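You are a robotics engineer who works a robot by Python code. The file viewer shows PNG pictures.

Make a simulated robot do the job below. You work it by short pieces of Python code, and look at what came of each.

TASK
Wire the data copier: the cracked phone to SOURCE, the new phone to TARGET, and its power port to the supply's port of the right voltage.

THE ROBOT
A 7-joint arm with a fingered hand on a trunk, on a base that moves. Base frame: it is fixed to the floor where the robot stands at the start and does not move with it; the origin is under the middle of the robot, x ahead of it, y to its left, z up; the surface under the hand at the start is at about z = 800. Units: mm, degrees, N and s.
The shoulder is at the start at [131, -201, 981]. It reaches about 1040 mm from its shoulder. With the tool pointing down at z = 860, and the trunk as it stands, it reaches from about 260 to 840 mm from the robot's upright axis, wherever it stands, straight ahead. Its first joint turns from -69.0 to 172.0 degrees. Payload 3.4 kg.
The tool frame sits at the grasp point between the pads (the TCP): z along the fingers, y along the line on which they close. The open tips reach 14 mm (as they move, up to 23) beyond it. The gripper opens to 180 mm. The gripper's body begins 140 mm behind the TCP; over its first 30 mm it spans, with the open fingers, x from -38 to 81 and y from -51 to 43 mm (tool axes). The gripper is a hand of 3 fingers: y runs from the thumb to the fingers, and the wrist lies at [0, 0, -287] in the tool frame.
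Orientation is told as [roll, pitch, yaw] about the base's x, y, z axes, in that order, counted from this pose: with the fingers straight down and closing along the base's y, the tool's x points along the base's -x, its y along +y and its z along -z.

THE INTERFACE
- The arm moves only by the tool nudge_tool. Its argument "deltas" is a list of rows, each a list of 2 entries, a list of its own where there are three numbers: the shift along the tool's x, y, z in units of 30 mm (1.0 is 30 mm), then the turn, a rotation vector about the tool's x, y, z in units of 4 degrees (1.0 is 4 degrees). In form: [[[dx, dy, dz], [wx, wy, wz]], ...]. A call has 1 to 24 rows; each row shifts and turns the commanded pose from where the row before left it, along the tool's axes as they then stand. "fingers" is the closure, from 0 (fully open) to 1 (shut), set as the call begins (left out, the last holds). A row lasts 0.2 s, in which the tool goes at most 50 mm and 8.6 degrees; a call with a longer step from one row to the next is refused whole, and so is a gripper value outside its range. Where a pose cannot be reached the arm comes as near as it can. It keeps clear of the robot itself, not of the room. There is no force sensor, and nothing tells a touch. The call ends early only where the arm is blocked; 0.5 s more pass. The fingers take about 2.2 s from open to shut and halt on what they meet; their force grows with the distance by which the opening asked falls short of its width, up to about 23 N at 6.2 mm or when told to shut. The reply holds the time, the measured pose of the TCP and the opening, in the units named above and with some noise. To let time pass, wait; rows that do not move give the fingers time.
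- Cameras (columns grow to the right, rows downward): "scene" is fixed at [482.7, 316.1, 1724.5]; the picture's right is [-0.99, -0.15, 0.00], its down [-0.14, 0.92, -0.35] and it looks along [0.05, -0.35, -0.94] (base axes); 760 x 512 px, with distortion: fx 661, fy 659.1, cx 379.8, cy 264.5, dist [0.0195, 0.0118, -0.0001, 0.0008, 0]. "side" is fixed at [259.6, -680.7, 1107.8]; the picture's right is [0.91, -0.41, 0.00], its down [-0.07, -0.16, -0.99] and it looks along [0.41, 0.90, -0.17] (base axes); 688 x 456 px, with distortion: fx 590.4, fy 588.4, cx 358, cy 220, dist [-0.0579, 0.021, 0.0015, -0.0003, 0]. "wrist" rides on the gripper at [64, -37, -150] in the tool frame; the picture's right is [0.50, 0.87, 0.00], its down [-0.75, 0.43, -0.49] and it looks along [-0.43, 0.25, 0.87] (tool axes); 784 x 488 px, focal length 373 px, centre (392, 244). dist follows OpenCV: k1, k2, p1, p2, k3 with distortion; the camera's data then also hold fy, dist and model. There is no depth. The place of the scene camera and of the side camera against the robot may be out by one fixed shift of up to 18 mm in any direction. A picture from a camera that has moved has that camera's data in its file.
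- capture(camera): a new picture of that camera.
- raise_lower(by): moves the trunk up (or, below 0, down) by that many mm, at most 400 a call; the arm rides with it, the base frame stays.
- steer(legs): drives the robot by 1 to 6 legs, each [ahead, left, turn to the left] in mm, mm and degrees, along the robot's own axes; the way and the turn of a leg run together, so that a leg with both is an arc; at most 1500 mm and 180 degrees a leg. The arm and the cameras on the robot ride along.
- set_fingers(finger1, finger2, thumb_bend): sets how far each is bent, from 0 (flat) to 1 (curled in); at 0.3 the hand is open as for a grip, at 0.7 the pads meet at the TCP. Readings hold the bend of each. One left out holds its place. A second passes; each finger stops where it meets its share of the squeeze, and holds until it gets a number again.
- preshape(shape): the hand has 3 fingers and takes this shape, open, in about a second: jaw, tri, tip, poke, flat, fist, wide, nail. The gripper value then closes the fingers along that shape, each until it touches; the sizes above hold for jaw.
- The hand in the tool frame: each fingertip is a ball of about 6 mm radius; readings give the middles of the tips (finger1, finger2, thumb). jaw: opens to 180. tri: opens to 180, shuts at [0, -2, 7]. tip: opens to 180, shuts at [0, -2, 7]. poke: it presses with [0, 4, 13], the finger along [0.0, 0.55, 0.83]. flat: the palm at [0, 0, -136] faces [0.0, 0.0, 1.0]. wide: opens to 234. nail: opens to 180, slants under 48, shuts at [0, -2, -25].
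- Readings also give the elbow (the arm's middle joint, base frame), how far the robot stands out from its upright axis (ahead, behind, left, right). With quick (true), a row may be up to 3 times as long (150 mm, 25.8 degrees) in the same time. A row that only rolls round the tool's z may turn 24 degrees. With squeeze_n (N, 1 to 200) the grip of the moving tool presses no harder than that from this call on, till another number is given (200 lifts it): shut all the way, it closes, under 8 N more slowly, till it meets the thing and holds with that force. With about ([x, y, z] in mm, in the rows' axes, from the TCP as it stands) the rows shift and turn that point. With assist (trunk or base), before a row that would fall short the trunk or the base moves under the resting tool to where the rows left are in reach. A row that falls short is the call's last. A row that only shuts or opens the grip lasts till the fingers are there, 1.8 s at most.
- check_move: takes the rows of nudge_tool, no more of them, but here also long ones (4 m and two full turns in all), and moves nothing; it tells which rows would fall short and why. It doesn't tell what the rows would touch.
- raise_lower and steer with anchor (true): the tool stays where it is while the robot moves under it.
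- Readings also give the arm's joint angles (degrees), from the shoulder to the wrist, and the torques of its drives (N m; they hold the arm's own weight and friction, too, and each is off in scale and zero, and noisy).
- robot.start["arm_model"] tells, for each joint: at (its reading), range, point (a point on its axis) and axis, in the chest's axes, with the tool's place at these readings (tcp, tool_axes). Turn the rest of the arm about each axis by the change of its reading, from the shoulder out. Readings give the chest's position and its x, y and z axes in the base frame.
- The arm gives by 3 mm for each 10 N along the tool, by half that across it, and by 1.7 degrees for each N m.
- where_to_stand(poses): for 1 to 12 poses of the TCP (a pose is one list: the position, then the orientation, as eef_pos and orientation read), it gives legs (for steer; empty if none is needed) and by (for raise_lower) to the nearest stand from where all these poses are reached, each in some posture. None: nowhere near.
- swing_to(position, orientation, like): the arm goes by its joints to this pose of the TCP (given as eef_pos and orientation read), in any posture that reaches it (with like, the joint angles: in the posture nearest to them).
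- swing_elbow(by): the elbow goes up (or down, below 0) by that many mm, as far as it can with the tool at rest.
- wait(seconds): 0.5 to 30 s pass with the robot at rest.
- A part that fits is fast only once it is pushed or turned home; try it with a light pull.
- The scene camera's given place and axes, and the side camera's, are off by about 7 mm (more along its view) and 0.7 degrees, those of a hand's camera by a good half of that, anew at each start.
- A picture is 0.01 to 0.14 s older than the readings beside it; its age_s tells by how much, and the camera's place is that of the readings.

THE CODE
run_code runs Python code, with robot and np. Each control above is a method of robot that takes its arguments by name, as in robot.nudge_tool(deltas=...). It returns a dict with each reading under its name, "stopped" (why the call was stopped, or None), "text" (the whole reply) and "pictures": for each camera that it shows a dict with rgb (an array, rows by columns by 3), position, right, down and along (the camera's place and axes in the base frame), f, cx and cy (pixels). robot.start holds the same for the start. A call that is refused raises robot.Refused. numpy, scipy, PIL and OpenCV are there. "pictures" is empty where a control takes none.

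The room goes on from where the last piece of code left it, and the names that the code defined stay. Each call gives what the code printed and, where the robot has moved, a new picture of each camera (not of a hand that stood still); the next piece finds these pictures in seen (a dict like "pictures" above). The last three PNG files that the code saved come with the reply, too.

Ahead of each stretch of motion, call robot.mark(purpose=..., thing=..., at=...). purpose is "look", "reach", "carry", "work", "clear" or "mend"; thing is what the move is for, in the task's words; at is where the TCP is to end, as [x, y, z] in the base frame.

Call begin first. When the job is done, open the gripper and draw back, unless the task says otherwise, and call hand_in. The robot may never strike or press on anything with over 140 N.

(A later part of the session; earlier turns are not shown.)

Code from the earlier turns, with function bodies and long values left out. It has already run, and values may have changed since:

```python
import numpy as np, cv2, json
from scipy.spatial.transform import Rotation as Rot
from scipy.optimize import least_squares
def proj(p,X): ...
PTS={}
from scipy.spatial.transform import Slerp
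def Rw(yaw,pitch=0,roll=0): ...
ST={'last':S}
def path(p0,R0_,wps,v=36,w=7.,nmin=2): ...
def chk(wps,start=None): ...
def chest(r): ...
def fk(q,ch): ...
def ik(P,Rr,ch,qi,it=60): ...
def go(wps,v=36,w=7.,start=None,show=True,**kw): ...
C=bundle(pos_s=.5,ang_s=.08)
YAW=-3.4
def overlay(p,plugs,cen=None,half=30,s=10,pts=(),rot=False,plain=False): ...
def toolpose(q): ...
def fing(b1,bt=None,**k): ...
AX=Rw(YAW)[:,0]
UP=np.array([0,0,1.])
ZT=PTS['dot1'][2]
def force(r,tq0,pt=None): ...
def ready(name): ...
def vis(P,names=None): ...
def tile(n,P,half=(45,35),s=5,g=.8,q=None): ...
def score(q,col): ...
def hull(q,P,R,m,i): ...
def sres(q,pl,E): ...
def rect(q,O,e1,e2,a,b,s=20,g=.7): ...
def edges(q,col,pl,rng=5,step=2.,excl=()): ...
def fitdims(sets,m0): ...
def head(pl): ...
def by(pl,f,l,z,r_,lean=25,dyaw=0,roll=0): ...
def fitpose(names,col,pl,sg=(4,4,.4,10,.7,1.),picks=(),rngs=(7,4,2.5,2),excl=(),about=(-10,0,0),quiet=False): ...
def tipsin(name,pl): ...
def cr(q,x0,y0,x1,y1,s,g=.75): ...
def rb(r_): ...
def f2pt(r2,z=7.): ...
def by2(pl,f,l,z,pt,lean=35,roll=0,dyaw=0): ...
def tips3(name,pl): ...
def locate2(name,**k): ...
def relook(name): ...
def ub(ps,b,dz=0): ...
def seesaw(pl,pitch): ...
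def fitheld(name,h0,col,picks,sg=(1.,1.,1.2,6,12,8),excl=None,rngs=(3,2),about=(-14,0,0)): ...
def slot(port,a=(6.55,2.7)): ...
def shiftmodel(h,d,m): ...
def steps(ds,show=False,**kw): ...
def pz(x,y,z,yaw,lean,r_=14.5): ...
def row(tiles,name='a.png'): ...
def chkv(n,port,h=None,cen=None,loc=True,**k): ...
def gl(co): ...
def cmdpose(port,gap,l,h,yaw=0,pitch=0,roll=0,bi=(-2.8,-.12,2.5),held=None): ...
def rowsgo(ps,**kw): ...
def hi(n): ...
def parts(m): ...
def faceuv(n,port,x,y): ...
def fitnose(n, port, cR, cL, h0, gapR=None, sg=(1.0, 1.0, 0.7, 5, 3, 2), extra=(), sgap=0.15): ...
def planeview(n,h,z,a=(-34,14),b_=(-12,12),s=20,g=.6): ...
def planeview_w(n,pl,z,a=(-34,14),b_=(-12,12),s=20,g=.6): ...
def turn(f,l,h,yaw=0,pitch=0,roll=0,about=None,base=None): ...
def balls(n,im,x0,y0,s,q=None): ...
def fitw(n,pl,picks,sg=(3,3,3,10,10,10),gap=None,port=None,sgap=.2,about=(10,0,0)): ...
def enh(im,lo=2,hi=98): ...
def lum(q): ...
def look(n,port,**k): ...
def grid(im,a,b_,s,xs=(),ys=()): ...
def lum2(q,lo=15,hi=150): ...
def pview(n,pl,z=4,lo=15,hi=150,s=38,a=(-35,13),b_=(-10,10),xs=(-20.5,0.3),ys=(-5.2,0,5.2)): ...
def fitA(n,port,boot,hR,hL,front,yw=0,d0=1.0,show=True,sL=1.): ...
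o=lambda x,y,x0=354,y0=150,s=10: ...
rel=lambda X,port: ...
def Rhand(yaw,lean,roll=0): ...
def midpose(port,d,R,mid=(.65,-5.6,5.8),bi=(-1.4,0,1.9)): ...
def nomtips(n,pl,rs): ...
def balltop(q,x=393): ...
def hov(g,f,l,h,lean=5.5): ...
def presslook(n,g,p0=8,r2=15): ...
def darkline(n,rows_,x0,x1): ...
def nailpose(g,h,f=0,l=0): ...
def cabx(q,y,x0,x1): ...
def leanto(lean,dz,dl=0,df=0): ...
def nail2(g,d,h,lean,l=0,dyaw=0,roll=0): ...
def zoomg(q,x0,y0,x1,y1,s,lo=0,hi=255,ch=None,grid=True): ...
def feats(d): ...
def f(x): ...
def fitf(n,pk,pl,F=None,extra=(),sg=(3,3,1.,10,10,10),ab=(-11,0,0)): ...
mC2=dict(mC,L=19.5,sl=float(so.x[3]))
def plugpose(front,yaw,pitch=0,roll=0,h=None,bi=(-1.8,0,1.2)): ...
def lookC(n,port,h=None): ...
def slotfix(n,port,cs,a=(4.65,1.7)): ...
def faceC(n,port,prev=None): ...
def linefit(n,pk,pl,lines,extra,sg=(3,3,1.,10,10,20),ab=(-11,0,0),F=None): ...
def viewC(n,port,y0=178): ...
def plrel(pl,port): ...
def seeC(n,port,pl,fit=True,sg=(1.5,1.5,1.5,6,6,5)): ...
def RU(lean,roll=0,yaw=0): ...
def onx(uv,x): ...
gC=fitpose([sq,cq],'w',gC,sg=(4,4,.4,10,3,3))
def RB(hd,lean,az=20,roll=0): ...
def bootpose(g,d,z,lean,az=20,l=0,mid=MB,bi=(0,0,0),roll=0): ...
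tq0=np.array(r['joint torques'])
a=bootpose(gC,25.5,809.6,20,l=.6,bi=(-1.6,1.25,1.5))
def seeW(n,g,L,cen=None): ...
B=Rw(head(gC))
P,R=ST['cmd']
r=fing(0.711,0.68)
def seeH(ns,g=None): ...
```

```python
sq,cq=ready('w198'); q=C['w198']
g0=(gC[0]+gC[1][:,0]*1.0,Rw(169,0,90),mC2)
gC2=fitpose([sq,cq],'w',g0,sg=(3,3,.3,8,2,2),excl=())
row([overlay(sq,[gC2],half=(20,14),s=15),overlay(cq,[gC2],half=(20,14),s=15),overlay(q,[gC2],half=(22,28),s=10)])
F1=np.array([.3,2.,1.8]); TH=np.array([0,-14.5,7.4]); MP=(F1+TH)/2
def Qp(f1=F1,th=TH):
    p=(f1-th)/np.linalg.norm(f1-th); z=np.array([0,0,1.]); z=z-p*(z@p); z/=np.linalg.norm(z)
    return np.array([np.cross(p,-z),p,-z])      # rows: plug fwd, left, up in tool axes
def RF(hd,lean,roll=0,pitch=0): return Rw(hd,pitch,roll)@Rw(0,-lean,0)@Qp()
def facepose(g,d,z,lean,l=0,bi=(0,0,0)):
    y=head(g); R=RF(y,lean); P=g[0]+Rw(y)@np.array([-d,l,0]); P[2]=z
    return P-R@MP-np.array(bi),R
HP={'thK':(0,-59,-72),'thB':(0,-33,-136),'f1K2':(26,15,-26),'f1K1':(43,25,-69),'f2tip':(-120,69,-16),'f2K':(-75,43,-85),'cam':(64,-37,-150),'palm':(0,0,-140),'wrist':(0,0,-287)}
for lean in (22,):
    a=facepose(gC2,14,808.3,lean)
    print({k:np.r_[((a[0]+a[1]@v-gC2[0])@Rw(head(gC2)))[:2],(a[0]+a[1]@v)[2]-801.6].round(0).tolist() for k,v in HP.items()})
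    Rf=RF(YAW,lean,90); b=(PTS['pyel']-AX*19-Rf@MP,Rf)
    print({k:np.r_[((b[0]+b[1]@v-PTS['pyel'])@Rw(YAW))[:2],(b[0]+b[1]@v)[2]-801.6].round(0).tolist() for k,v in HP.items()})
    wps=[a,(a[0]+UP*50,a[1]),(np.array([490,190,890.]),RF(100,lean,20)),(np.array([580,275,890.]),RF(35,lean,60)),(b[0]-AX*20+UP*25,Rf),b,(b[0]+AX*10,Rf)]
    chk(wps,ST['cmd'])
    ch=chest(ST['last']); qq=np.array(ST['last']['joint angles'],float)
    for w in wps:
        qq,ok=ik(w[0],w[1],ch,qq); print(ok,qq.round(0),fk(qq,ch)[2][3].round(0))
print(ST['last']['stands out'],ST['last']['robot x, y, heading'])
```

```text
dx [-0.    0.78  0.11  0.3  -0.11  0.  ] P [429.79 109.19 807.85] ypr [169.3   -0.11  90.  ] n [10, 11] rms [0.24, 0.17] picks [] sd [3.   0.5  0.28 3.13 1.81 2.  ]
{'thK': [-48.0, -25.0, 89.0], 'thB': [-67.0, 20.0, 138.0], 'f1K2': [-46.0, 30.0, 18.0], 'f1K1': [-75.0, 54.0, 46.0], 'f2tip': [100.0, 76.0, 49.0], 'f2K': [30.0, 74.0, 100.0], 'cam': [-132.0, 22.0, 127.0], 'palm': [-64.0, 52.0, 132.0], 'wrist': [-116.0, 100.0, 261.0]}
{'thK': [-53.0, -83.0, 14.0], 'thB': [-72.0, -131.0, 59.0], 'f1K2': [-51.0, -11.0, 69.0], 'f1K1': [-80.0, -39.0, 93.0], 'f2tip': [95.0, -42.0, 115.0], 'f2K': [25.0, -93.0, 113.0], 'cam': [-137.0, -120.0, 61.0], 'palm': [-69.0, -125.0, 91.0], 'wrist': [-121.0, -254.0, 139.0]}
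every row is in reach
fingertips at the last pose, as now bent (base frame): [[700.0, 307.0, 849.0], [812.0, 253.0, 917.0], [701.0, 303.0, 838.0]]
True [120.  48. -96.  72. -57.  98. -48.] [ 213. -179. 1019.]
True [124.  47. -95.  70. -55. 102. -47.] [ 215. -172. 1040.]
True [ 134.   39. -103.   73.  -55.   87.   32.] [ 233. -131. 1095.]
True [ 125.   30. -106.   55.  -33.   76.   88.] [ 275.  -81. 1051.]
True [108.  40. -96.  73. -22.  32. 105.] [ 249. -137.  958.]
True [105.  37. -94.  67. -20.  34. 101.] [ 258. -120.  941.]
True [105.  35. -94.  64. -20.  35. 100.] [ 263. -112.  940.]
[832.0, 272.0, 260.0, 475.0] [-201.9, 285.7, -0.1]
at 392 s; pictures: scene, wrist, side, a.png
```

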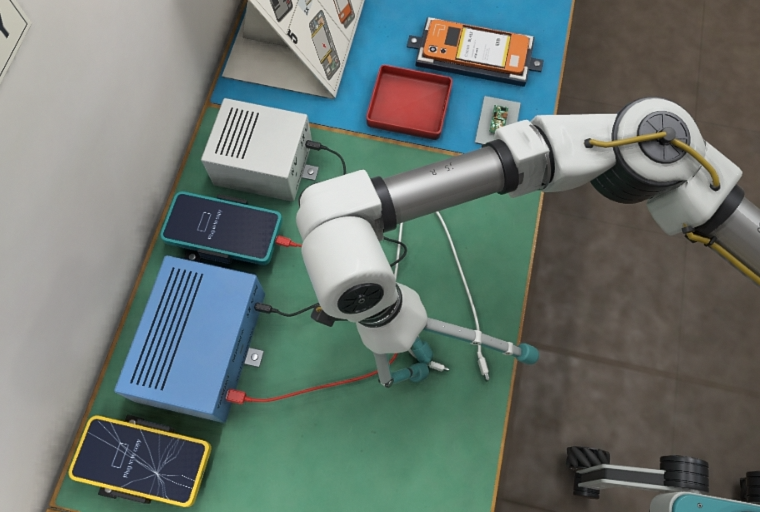

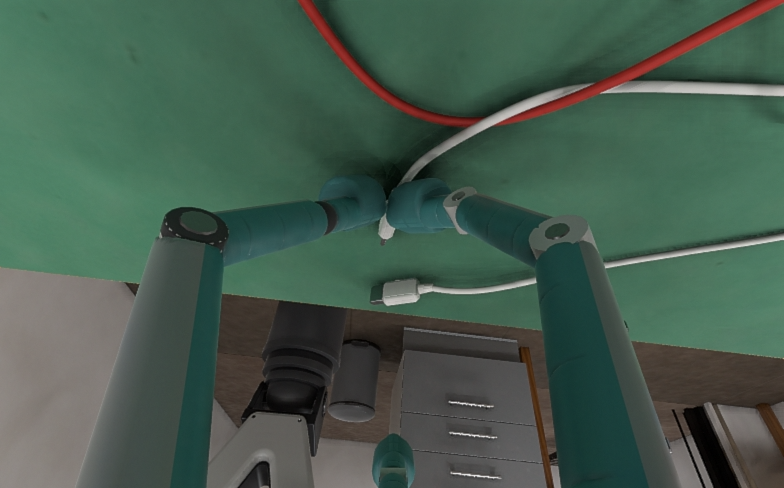

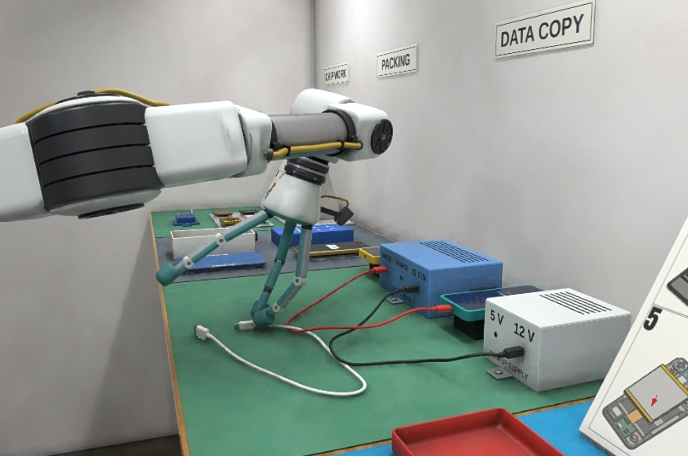

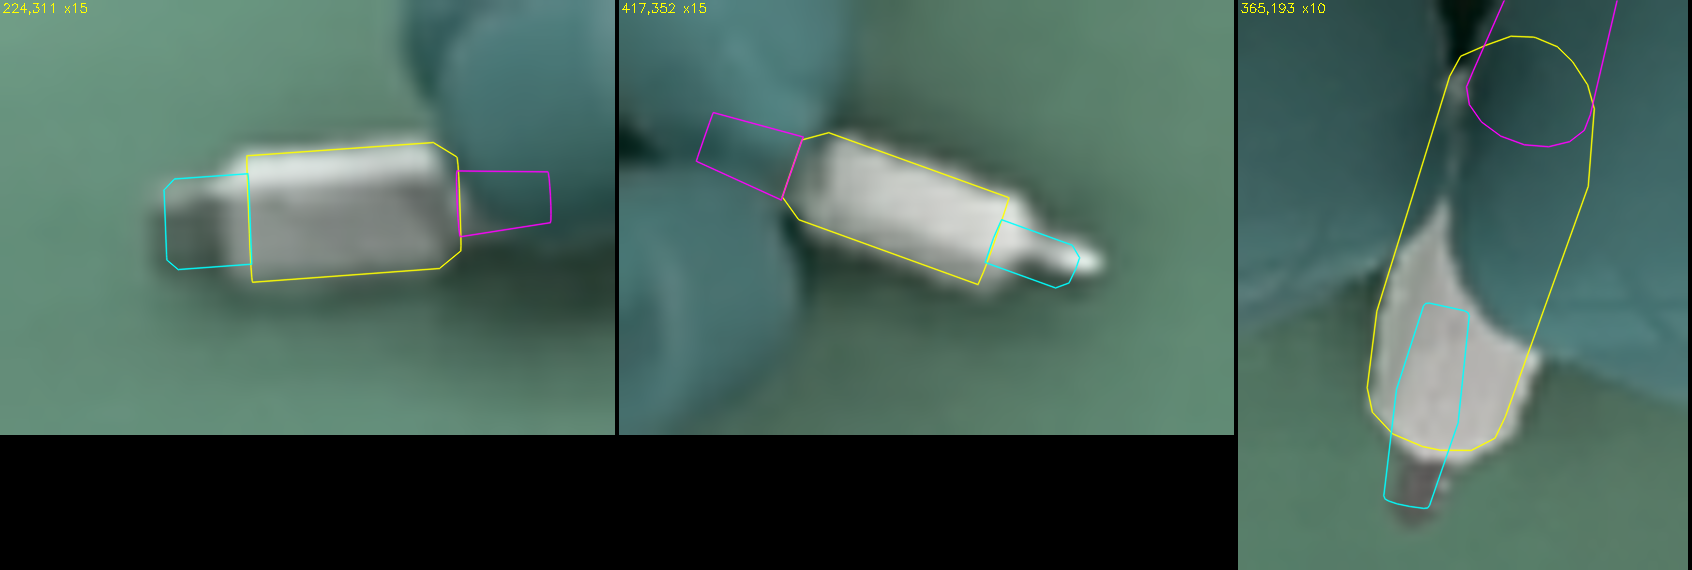

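```python
gC=(gC2[0]+gC2[1][:,0]*1.6,gC2[1],mC2)
F1=np.array([.3,2.,2.6]); TH=np.array([0,-14.5,7.4]); MP=(F1+TH)/2
def RF(hd,lean,roll=0,pitch=0): return Rw(hd,pitch,roll)@Rw(0,-lean,0)@Qp(F1,TH)
robot.mark(purpose='mend',thing='white data cable, small plug: take it by its flat faces',at=facepose(gC,14,809,28)[0].round(0).tolist())
r=fing(0.725,0.615)
tips=np.array(r['fingertips']); bi=(-1.4,1.2,2.0)
a=facepose(gC,14,812.5,28,l=7.,bi=bi); hv=(a[0]+UP*11,a[1]); P,R=ST['cmd']
wps=[(.5*(P+hv[0])+UP*3,Slerp([0,1],Rot.from_matrix([R,a[1]]))(.6).as_matrix()),hv,a]
for p_,R_ in path(P,R,wps,7,6):
    T=p_+np.array(bi)+np.r_[tips[[0,2]],[HP['f1K2']]]@R_.T; d=(T-gC[0])@Rw(head(gC)); d[:,2]=T[:,2]-801.6; print(d.round(0).tolist())
```

```text
bend [0.72, 0.0, 0.61] tips [[0.7, -0.3, 4.8], [0.1, -25.7, 7.3]] centres 25.53 tq [25.86, -2.04, 8.75, -2.59, 0.8, 0.25, -0.05] None
[[-24.0, 1.0, 20.0], [-29.0, -24.0, 15.0], [-54.0, 22.0, 41.0]]
[[-23.0, 2.0, 21.0], [-27.0, -23.0, 18.0], [-54.0, 24.0, 41.0]]
[[-21.0, 5.0, 22.0], [-24.0, -20.0, 21.0], [-52.0, 28.0, 39.0]]
[[-18.0, 8.0, 22.0], [-21.0, -17.0, 24.0], [-51.0, 32.0, 37.0]]
[[-14.0, 12.0, 21.0], [-16.0, -13.0, 25.0], [-48.0, 36.0, 32.0]]
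[[-14.0, 13.0, 18.0], [-16.0, -12.0, 22.0], [-48.0, 37.0, 28.0]]
[[-14.0, 13.0, 12.0], [-16.0, -12.0, 17.0], [-48.0, 37.0, 23.0]]
[[-14.0, 13.0, 9.0], [-16.0, -12.0, 14.0], [-48.0, 37.0, 20.0]]
at 393 s; pictures: scene, wrist, side
```

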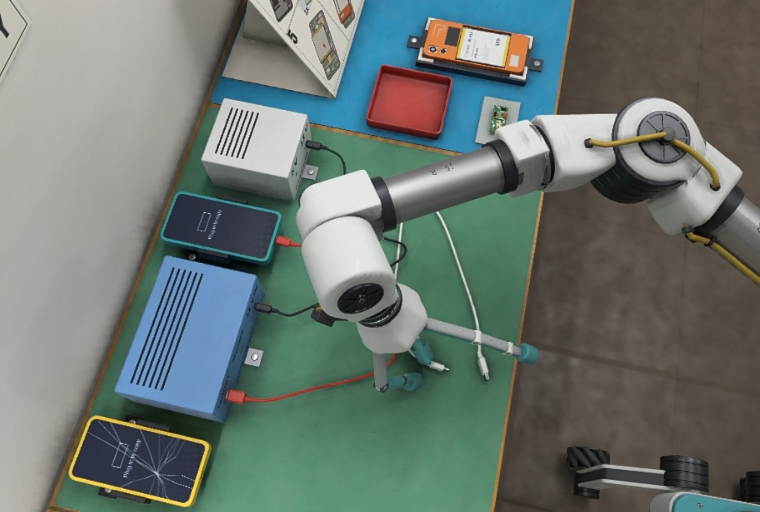

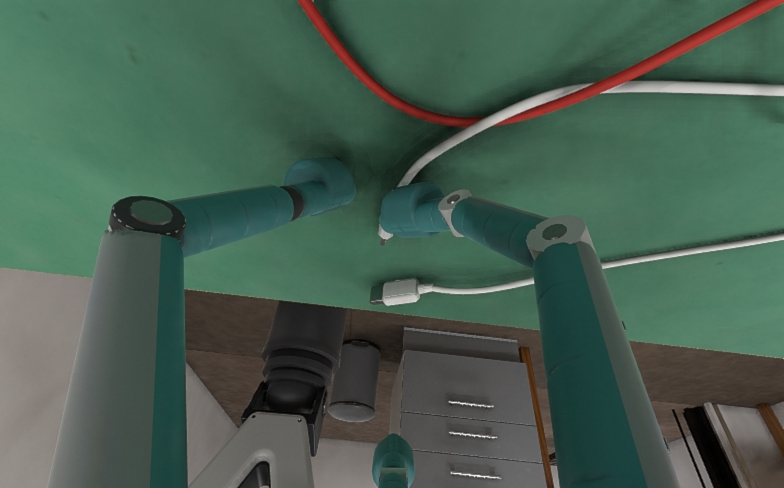

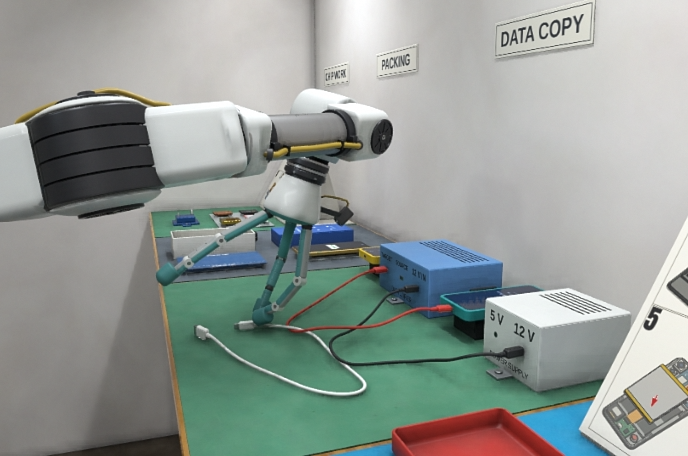

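```python
hv=(a[0]+UP*7,a[1]); wps=[(wps[0][0]+UP*2,wps[0][1]),(a[0]+UP*12,a[1]),hv]
r=go(wps,v=7,w=6,show=False); tq0=np.array(r['joint torques']); print(r['joint angles'])
seeW('w199',gC,np.r_[[[-1.4,-.8,3.2],[0,-27,7.3]],np.array(r['fingertips'])[[0,2]]])
```

```text
rows 7 err [-1.18  0.58  0.78] [ 0.21  0.07 -0.16]
[120.4, 44.0, -96.3, 65.5, -54.7, 105.1, -48.2]
w199 []
w199 tool [440.48  91.35 821.86] minus cmd [-1.4   0.03  1.54] [ 0.24  0.06 -0.25]
tips (fwd,left,height) [[-12.9, 13.8, 19.0], [-16.2, -12.4, 21.2], [-13.9, 13.9, 16.5], [-16.1, -11.2, 20.8]]
at 395 s; pictures: scene, wrist, side, a.png, b.png
```

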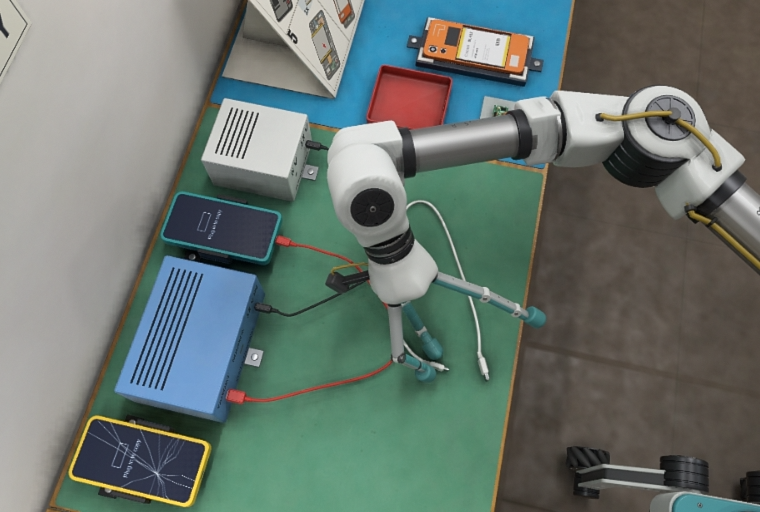

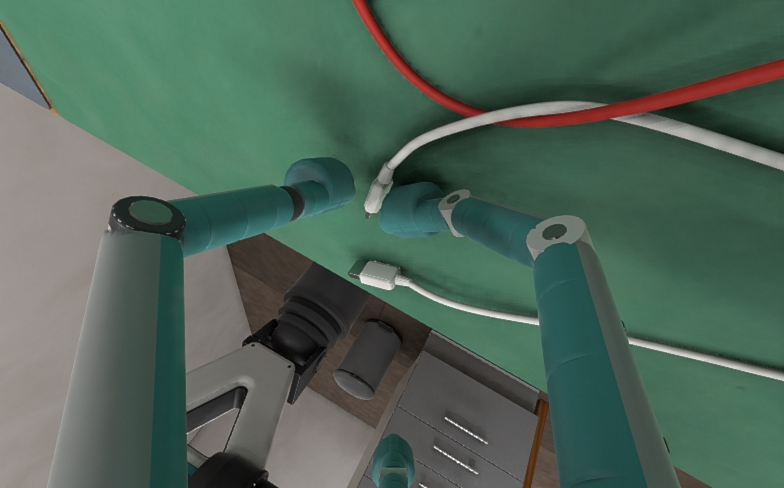

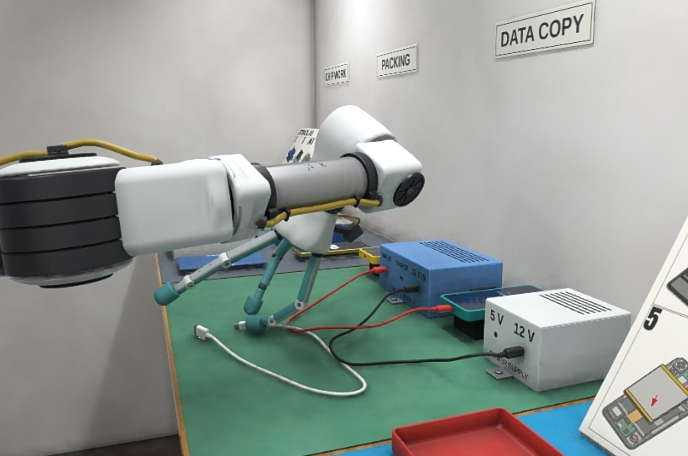

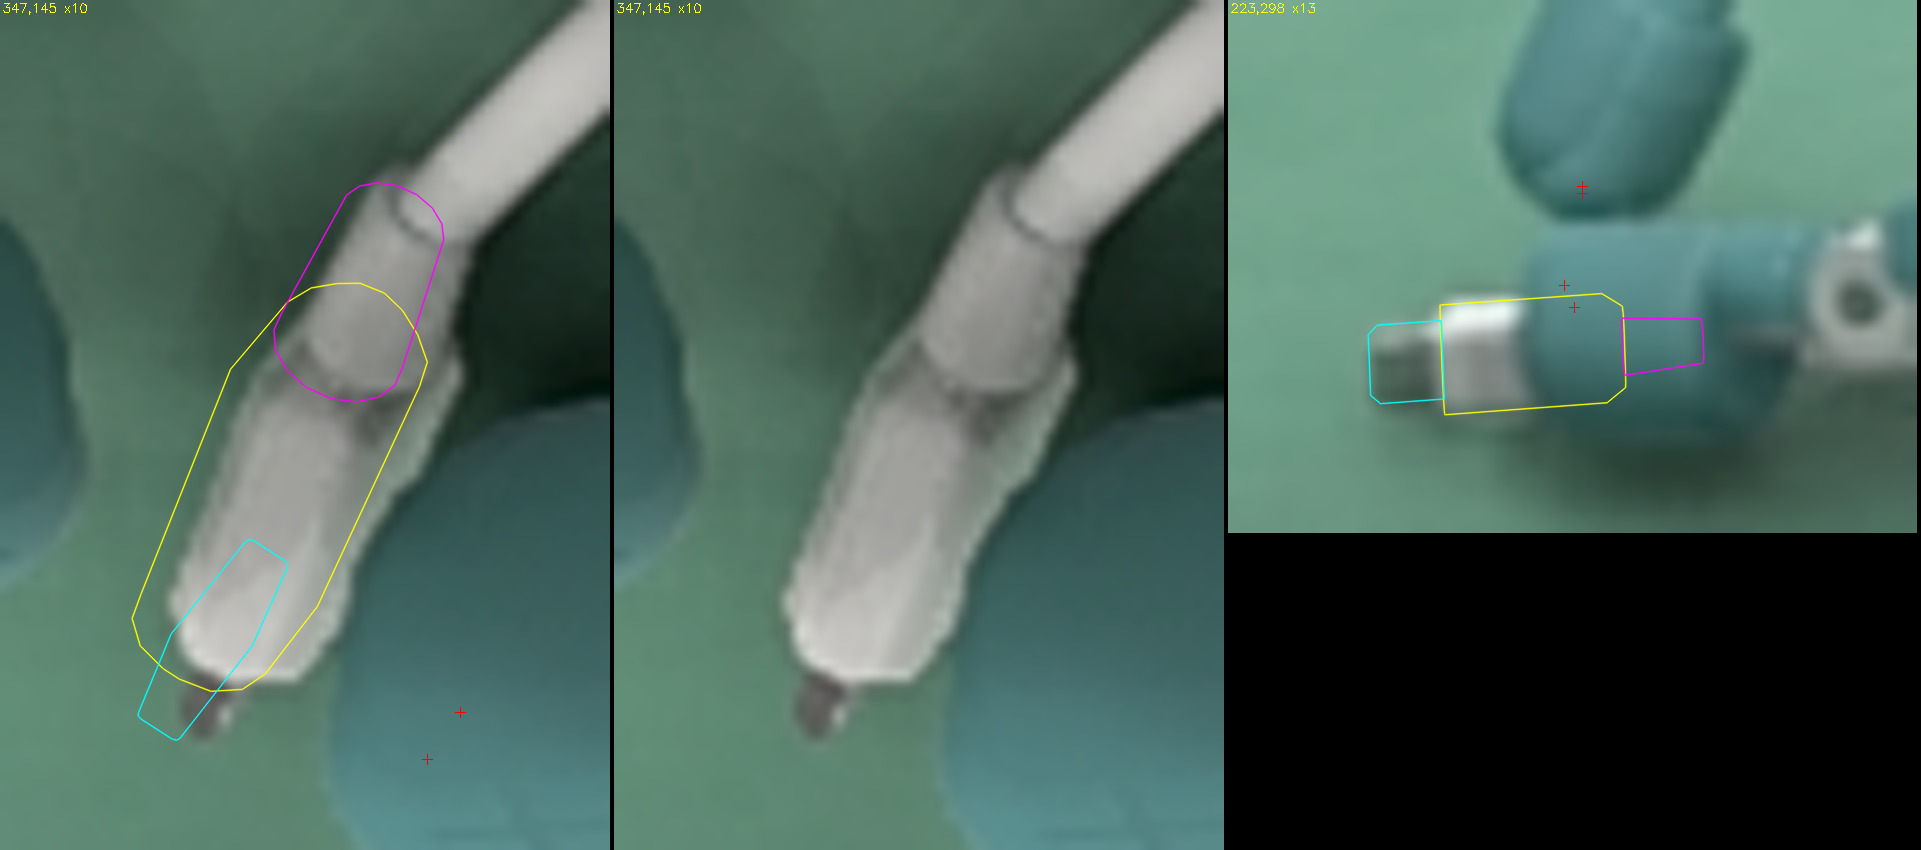

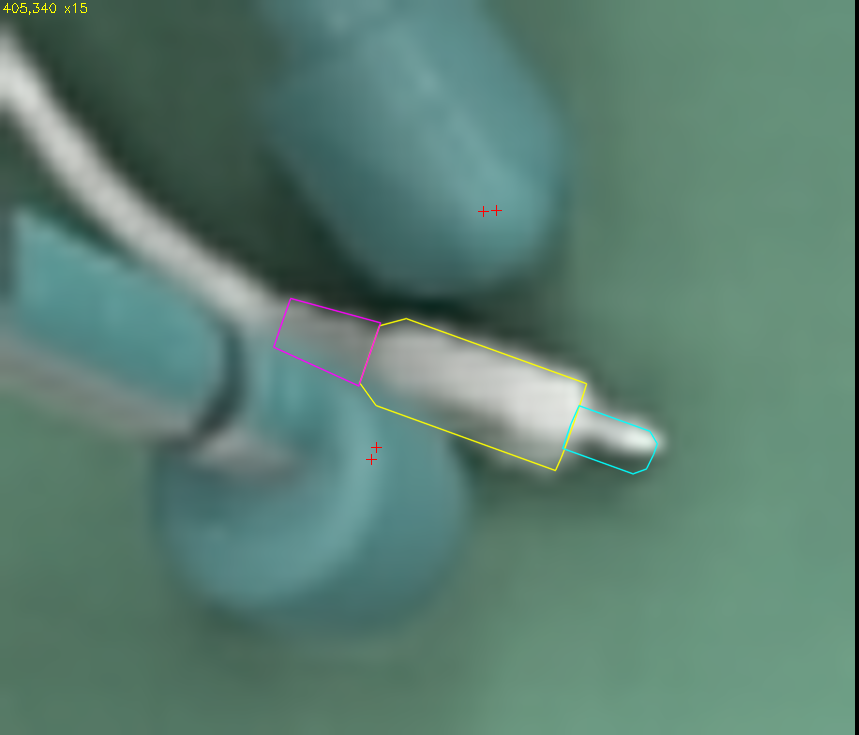

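```python
B=Rw(head(gC)); P,R=ST['cmd']
r=rowsgo([(P+B@np.array(d,float),R) for d in [(0,0,-2.5),(0,-.2,-6.5),(0,-.8,-9.3),(0,-1.6,-10.3)]]); print('F',force(r,tq0))
seeW('w200',gC,np.r_[[[-1.4,-.8,3.2],[0,-27,7.3]],np.array(r['fingertips'])[[0,2]]])
```

```text
F [-0.2   0.06  0.07]
w200 []
w200 tool [440.4   94.41 812.08] minus cmd [-1.78  1.52  2.06] [ 0.26  0.03 -0.21]
tips (fwd,left,height) [[-12.2, 10.8, 9.2], [-15.6, -15.4, 11.4], [-13.3, 10.9, 6.8], [-15.4, -14.2, 11.1]]
at 396 s; pictures: scene, wrist, side, a.png, b.png
```

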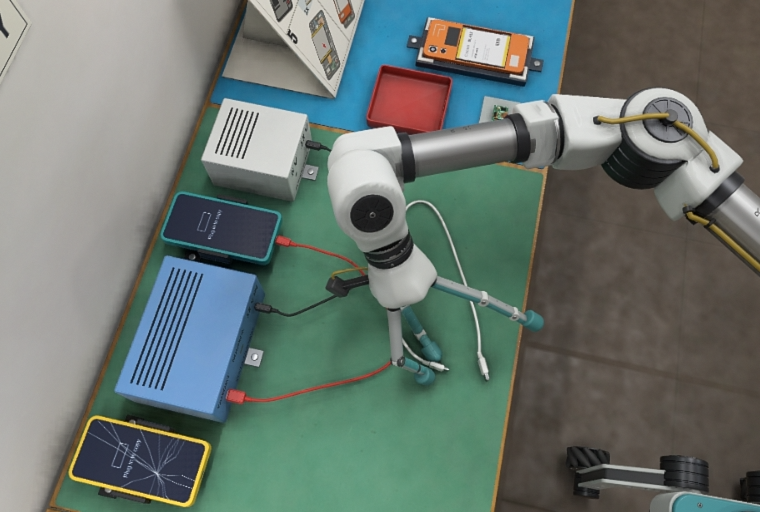

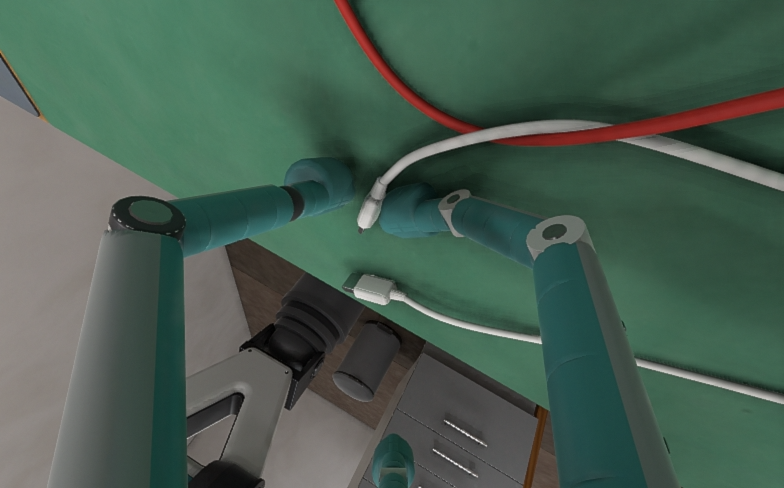

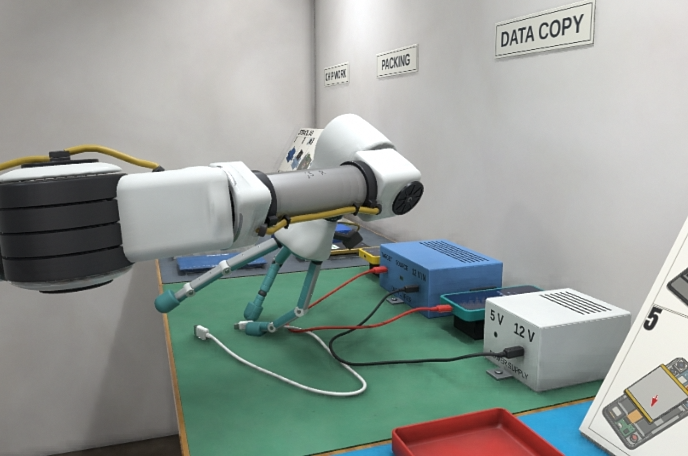

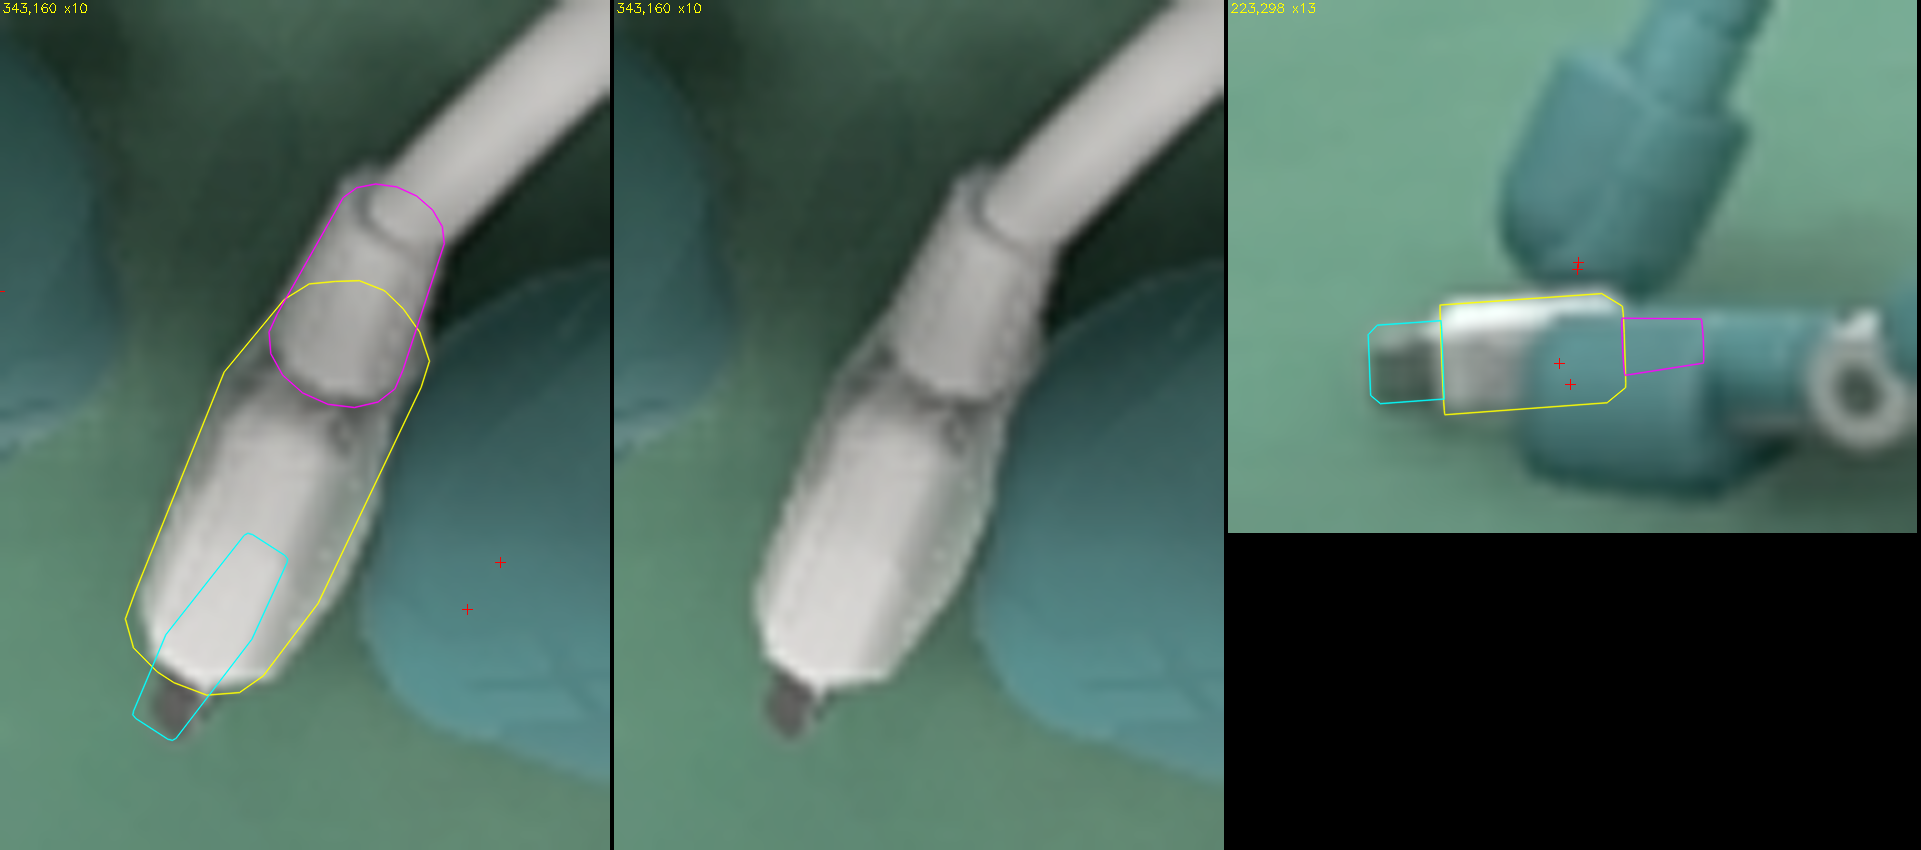

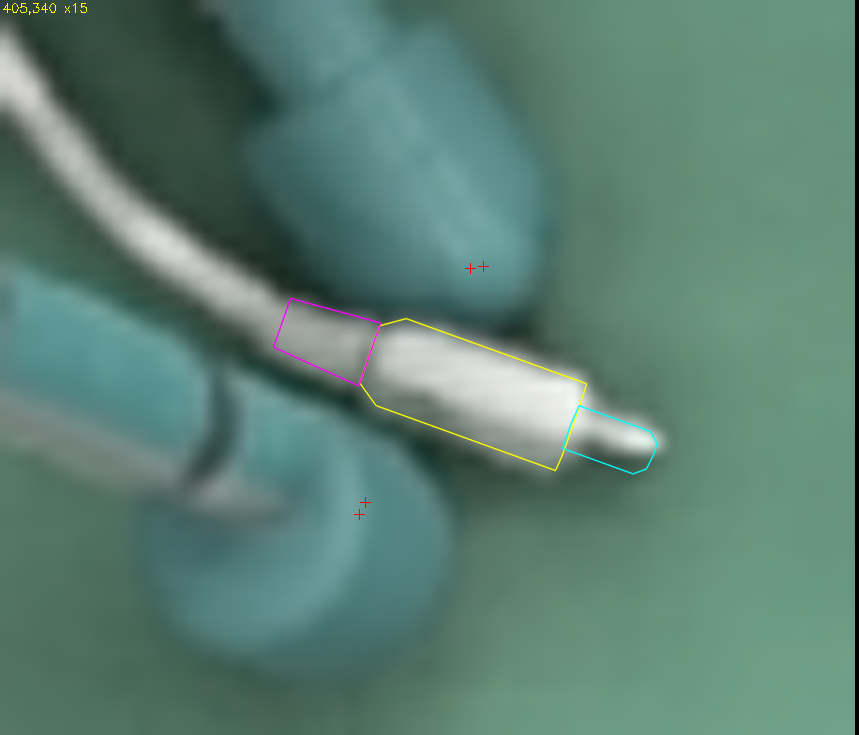

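```python
P,R=ST['cmd']
r=rowsgo([(P+B@[0,-.3,-.8],R)]); print('F',force(r,tq0))
r=robot.set_fingers(thumb_bend=0.69); ST['last']=r; print(r['fingertips'],r['bend'],'F',force(r,tq0))
locate2('w201'); P,R=ST['cmd']
robot.mark(purpose='carry',thing='white data cable, small plug, to the cracked phone',at=[690,303,840])
r=rowsgo([(P+UP*h,R) for h in (3,9,18,28)]); print(r['fingertips'])
locate2('w202')
def seeH(ns,x0=345,y0=168):
    row([zoomg(C[n],x0,y0,x0+60,y0+86,9,15,215,grid=False) for n in ns])
    sq,cq=ready(ns[-1]); P,R=toolpose(C[ns[-1]]); c=P+R@MP
    row([overlay(sq,[],cen=proj(sq,c)[0],half=(26,18),s=17),overlay(cq,[],cen=proj(cq,c)[0],half=(26,20),s=17)],'b.png')
seeH(['w200','w201','w202'])
```

```text
F [ 0.12 -0.08  0.54]
[[1.2, 3.2, 4.3], [-120.0, 68.9, -16.4], [-0.5, -10.1, 7.9]] [0.71, 0.0, 0.69] F [-0.71 -2.64 -3.79]
w201 [('dot4', 0.78, [-0.9, -1.5])]
cost 3.3 n 1
w201 tool [441.69  96.47 811.85] minus cmd [-0.54  3.29  2.63] [ 0.54 -0.04 -0.41]
[[1.2, 3.2, 4.3], [-120.0, 68.9, -16.4], [-0.1, -10.3, 7.8]]
w202 [('dot1', 0.91, [-0.3, -1.3]), ('dot2', 0.82, [-0.1, -1.6]), ('dot4', 0.85, [-1.4, -1.9])]
cost 9.5 n 3
w202 tool [442.12  93.34 838.95] minus cmd [-0.11  0.16  1.73] [ 0.34  0.01 -0.36]
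at 399 s; pictures: scene, wrist, side, a.png, b.png
```

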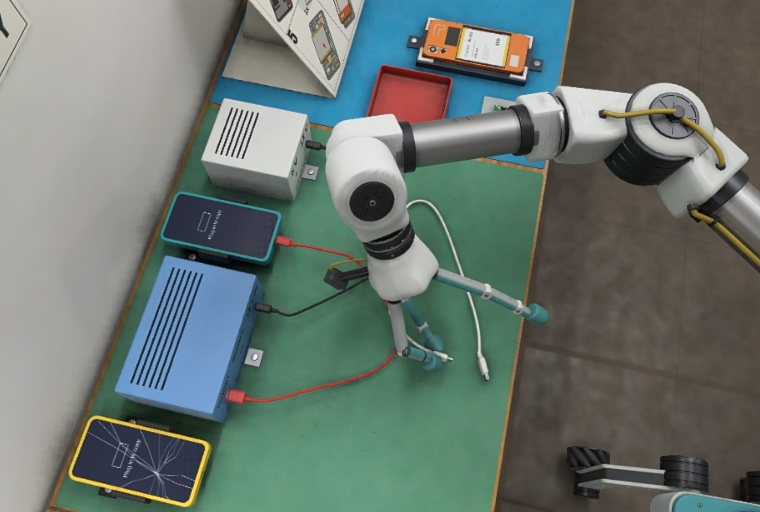

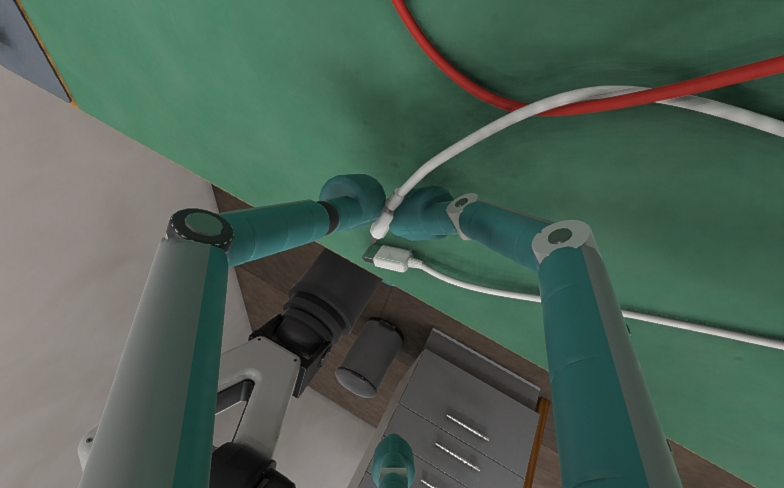

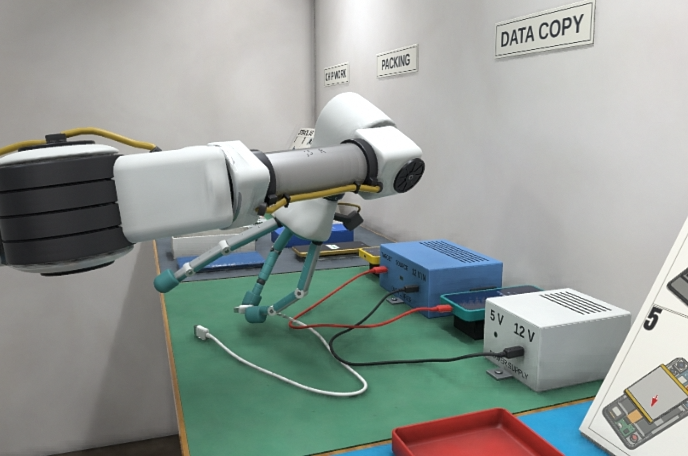

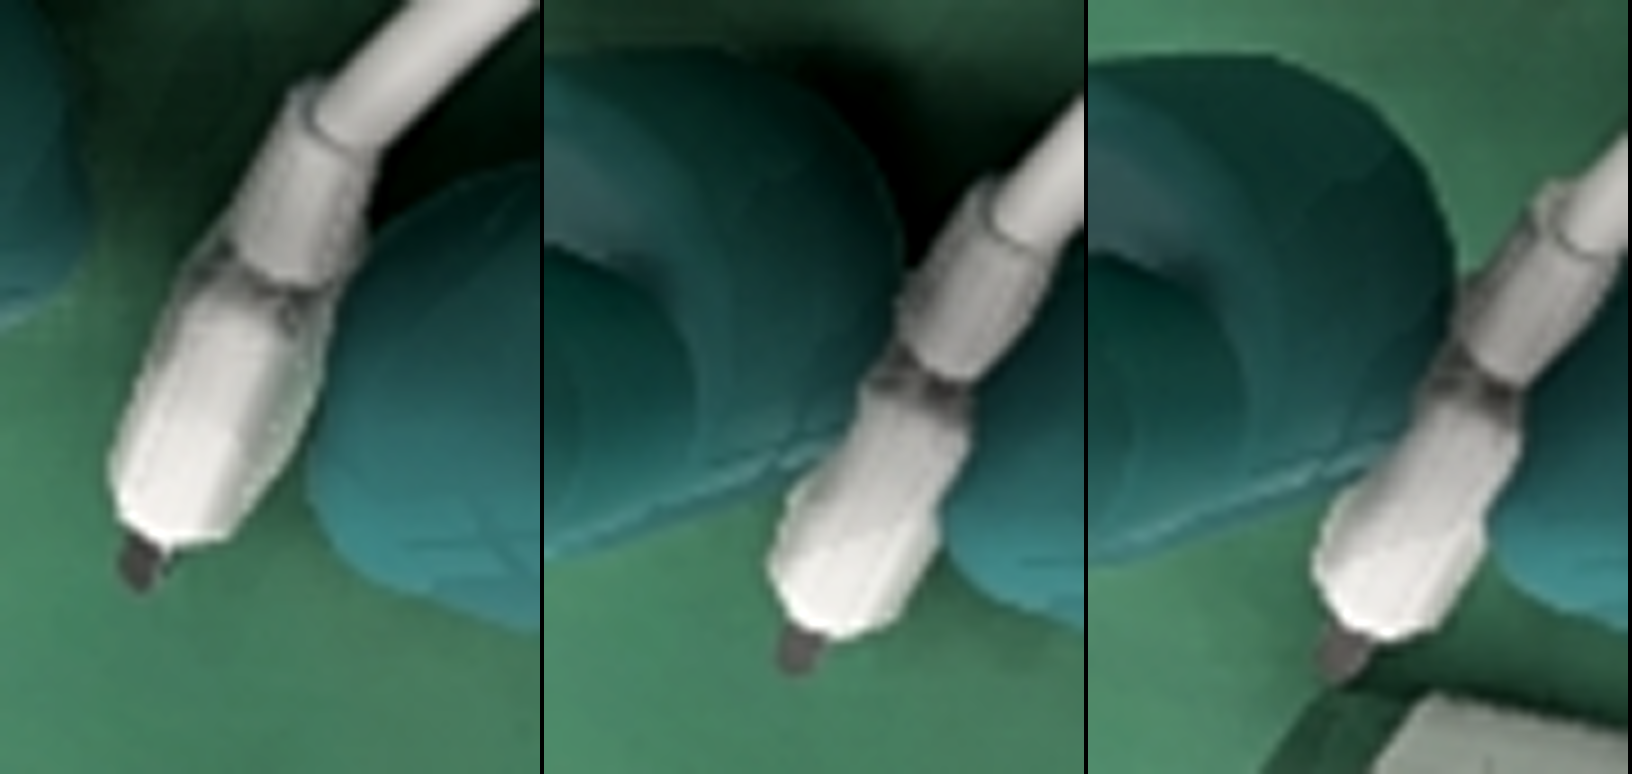

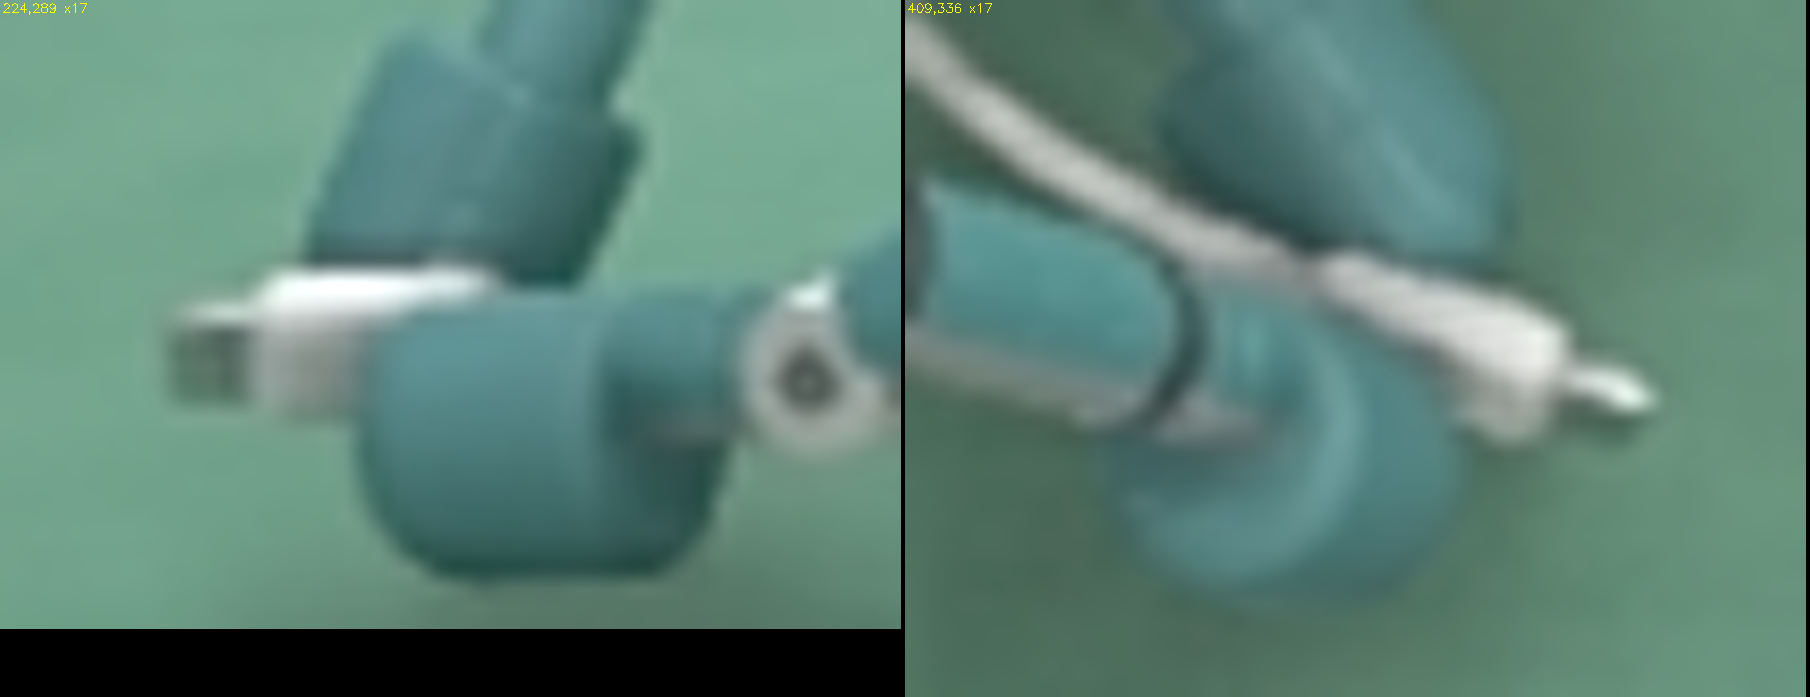

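```python
from scipy.ndimage import map_coordinates
def rbox(x0,x1,W,H,rho,n=4):
    an=np.linspace(0,np.pi/2,n); D=np.array([[np.sin(b),np.cos(b)*np.cos(a),np.cos(b)*np.sin(a)] for a in an for b in an]); out=[]
    for sx,cx in((1,x1-rho),(-1,x0+rho)):
        for sy in(1,-1):
            for sz in(1,-1): out.append(np.array([cx,sy*(W/2-rho),sz*(H/2-rho)])+rho*D*[sx,sy,sz])
    return np.vstack(out)
def stad(x0,x1,W,H,rho,n=5):
    an=np.linspace(0,np.pi/2,n); return np.array([[x,sy*(W/2-rho+rho*np.cos(a)),sz*(H/2-rho+rho*np.sin(a))] for x in(x0,x1) for sy in(1,-1) for sz in(1,-1) for a in an])
def cone(x0,r0,x1,r1): an=np.linspace(0,2*np.pi,20,endpoint=False); return np.array([[x,r*np.cos(a),r*np.sin(a)] for x,r in((x0,r0),(x1,r1)) for a in an])
DC=dict(xf=1.25,xr=-20.2,W=12.,H=7.4,rho=2.45,xs=7.8,sw=8.3,sh=2.5,sr=1.2,xb=-30.,r0=3.1,r1=2.6)
def mparts(D): return [rbox(D['xr'],D['xf'],D['W'],D['H'],D['rho']),stad(D['xf'],D['xs'],D['sw'],D['sh'],min(D['sr'],D['sh']/2)),cone(D['xr'],D['r0'],D['xb'],D['r1'])]
def poly(q,P,R,X):
    uv=proj(q,P+X@R.T); i=cv2.convexHull(uv.astype(np.float32),returnPoints=False)[:,0]; return uv[i]
def sdist(pg,pts):
    a=pg; b=np.roll(pg,-1,0); t=b-a; L2=(t**2).sum(1)+1e-12; d=pts[:,None]-a[None]; s=np.clip((d*t).sum(2)/L2,0,1); dist=np.linalg.norm(d-s[...,None]*t,axis=2).min(1)
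    cr_=t[None,:,0]*d[...,1]-t[None,:,1]*d[...,0]; ins=(cr_>=-1e-9).all(1)|(cr_<=1e-9).all(1); return np.where(ins,-dist,dist)
def ov2(q,pl,D,cen=None,half=(26,36),s=12,E=(),pts=(),lo=15,hi=215,draw=True):
    P,R=pl[:2]; cen=proj(q,P-R[:,0]*8)[0] if cen is None else cen; x0,y0=int(cen[0])-half[0],int(cen[1])-half[1]
    c=zoomg(q,x0,y0,x0+2*half[0],y0+2*half[1],s,lo,hi,grid=not draw); tp=lambda uv:np.round(((np.array(uv)-[x0,y0]+.5)*s-.5)*16).astype(np.int32)
    if draw:
        for X,col in zip(mparts(D),[(255,255,0),(0,255,255),(255,0,255)]): cv2.polylines(c,[tp(poly(q,P,R,X))],True,col,1,cv2.LINE_AA,4)
        for e in E:
            for p_ in e: cv2.circle(c,tuple(int(v) for v in tp(p_)//16),2,(255,0,0),-1)
        for X in pts: cv2.drawMarker(c,tuple(int(a) for a in tp(proj(q,X))[0]//16),(255,0,0),cv2.MARKER_CROSS,11,1)
    return c
def edge2(q,pl,D,part,rng=3.,step=1.2,ch=0,sign=1,minc=25,test=None):
    P,R=pl[:2]; pgs=[poly(q,P,R,X) for X in mparts(D)]; pg=pgs[part]; I=q['rgb'].astype(float); c=pg.mean(0); out=[]
    seg=np.linalg.norm(np.roll(pg,-1,0)-pg,axis=1); cum=np.r_[0,np.cumsum(seg)]; cl=np.r_[pg,pg[:1]]; at=lambda s:np.array([np.interp(s%cum[-1],cum,cl[:,k]) for k in(0,1)])
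    Y=I@[.299,.587,.114] if ch=='y' else I[...,ch]
    for s in np.arange(0,cum[-1],step):
        p=at(s); t=at(s+1)-at(s-1); t/=np.linalg.norm(t); n=np.array([t[1],-t[0]]); n*=np.sign(n@(p-c))
        if any(sdist(o,p[None])[0]<(1.8 if k!=2 else 2.5) for k,o in enumerate(pgs) if k!=part): continue
        e=np.arange(-rng,rng+.01,.1); w=map_coordinates(Y,[p[1]+e*n[1],p[0]+e*n[0]],order=3,mode='nearest',prefilter=False); g=-sign*np.gradient(w,.1); k=g.argmax()
        if g[k]<minc/2.5 or k<3 or k>len(e)-4: continue
        gg=np.clip(g-.5*g[k],0,None)*(abs(e-e[k])<1.6); dd=(gg*e).sum()/gg.sum(); o=p+n*(dd+3); col=I[int(round(o[1])),int(round(o[0]))]
        if test is None or test(col): out.append(p+n*dd)
    return np.array(out).reshape(-1,2)
ismat=lambda c:c[1]>1.15*c[2] and c[1]>1.15*c[0]
ps={}
for n,g in [('w194',gC2),('w195',gC2),('w199',gC),('w200',gC)]:
    if n in('w194','w195'): g=(np.array([430.94,109.89,807.7]),Rw(173.6,0,90))
    ps[n]=(np.r_[g[0][:2],807.6],Rw(head(g) if len(g)==3 else 173.6,0,90))
def mkp(pl,x,ab=(-10,0,0)):
    P0,R0_=pl[:2]; B=Rw(np.degrees(np.arctan2(R0_[1,0],R0_[0,0]))); R=B@Rw(x[3],x[4],x[5])@B.T@R0_; ab=np.array(ab,float); return (P0+R0_@ab+B@x[:3]-R@ab,R)
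keys=['xf','W','H','rho','xs','sw','sh']; ns=list(ps); x=np.zeros(3*4+len(keys))
def un(x):
    D=dict(DC); D.update({k:DC[k]+v for k,v in zip(keys,x[12:])}); return D,{n:mkp(ps[n],[x[3*i],x[3*i+1],0,x[3*i+2],0,0]) for i,n in enumerate(ns)}
x[[1,4,7,10]]=[.6,.9,1.6,.2]
for rng in (3,2.2,1.8):
    D,pp_=un(x); EE={n:[edge2(C[n],pp_[n],D,0,rng,ch='y',test=ismat),edge2(C[n],pp_[n],D,1,rng,ch='y',sign=-1,minc=12,test=ismat)] for n in ns}
    def f(x):
        D,pp_=un(x); M=mparts(D); return np.r_[np.concatenate([sdist(poly(C[n],*pp_[n],M[k]),EE[n][k])/.3 for n in ns for k in(0,1)]),x[:12]/2,x[12:]/.5]
    so=least_squares(f,x,loss='soft_l1'); x=so.x
D,pp_=un(x); print(x[:12].reshape(4,3),{k:round(D[k],2) for k in keys},np.std(so.fun)*.3)
row([ov2(C[n],pp_[n],D,half=(20,36),s=12,E=EE[n]) for n in ns])
```

```text
[[-0.98  0.51  0.38]
 [-1.39  0.72  0.23]
 [-1.49  1.46  0.58]
 [-0.58  0.35  0.86]] {'xf': np.float64(1.1), 'W': np.float64(11.53), 'H': np.float64(7.64), 'rho': np.float64(2.59), 'xs': np.float64(6.47), 'sw': np.float64(9.73), 'sh': np.float64(1.8)} 0.2904145117613067
at 399 s; pictures: a.png
```

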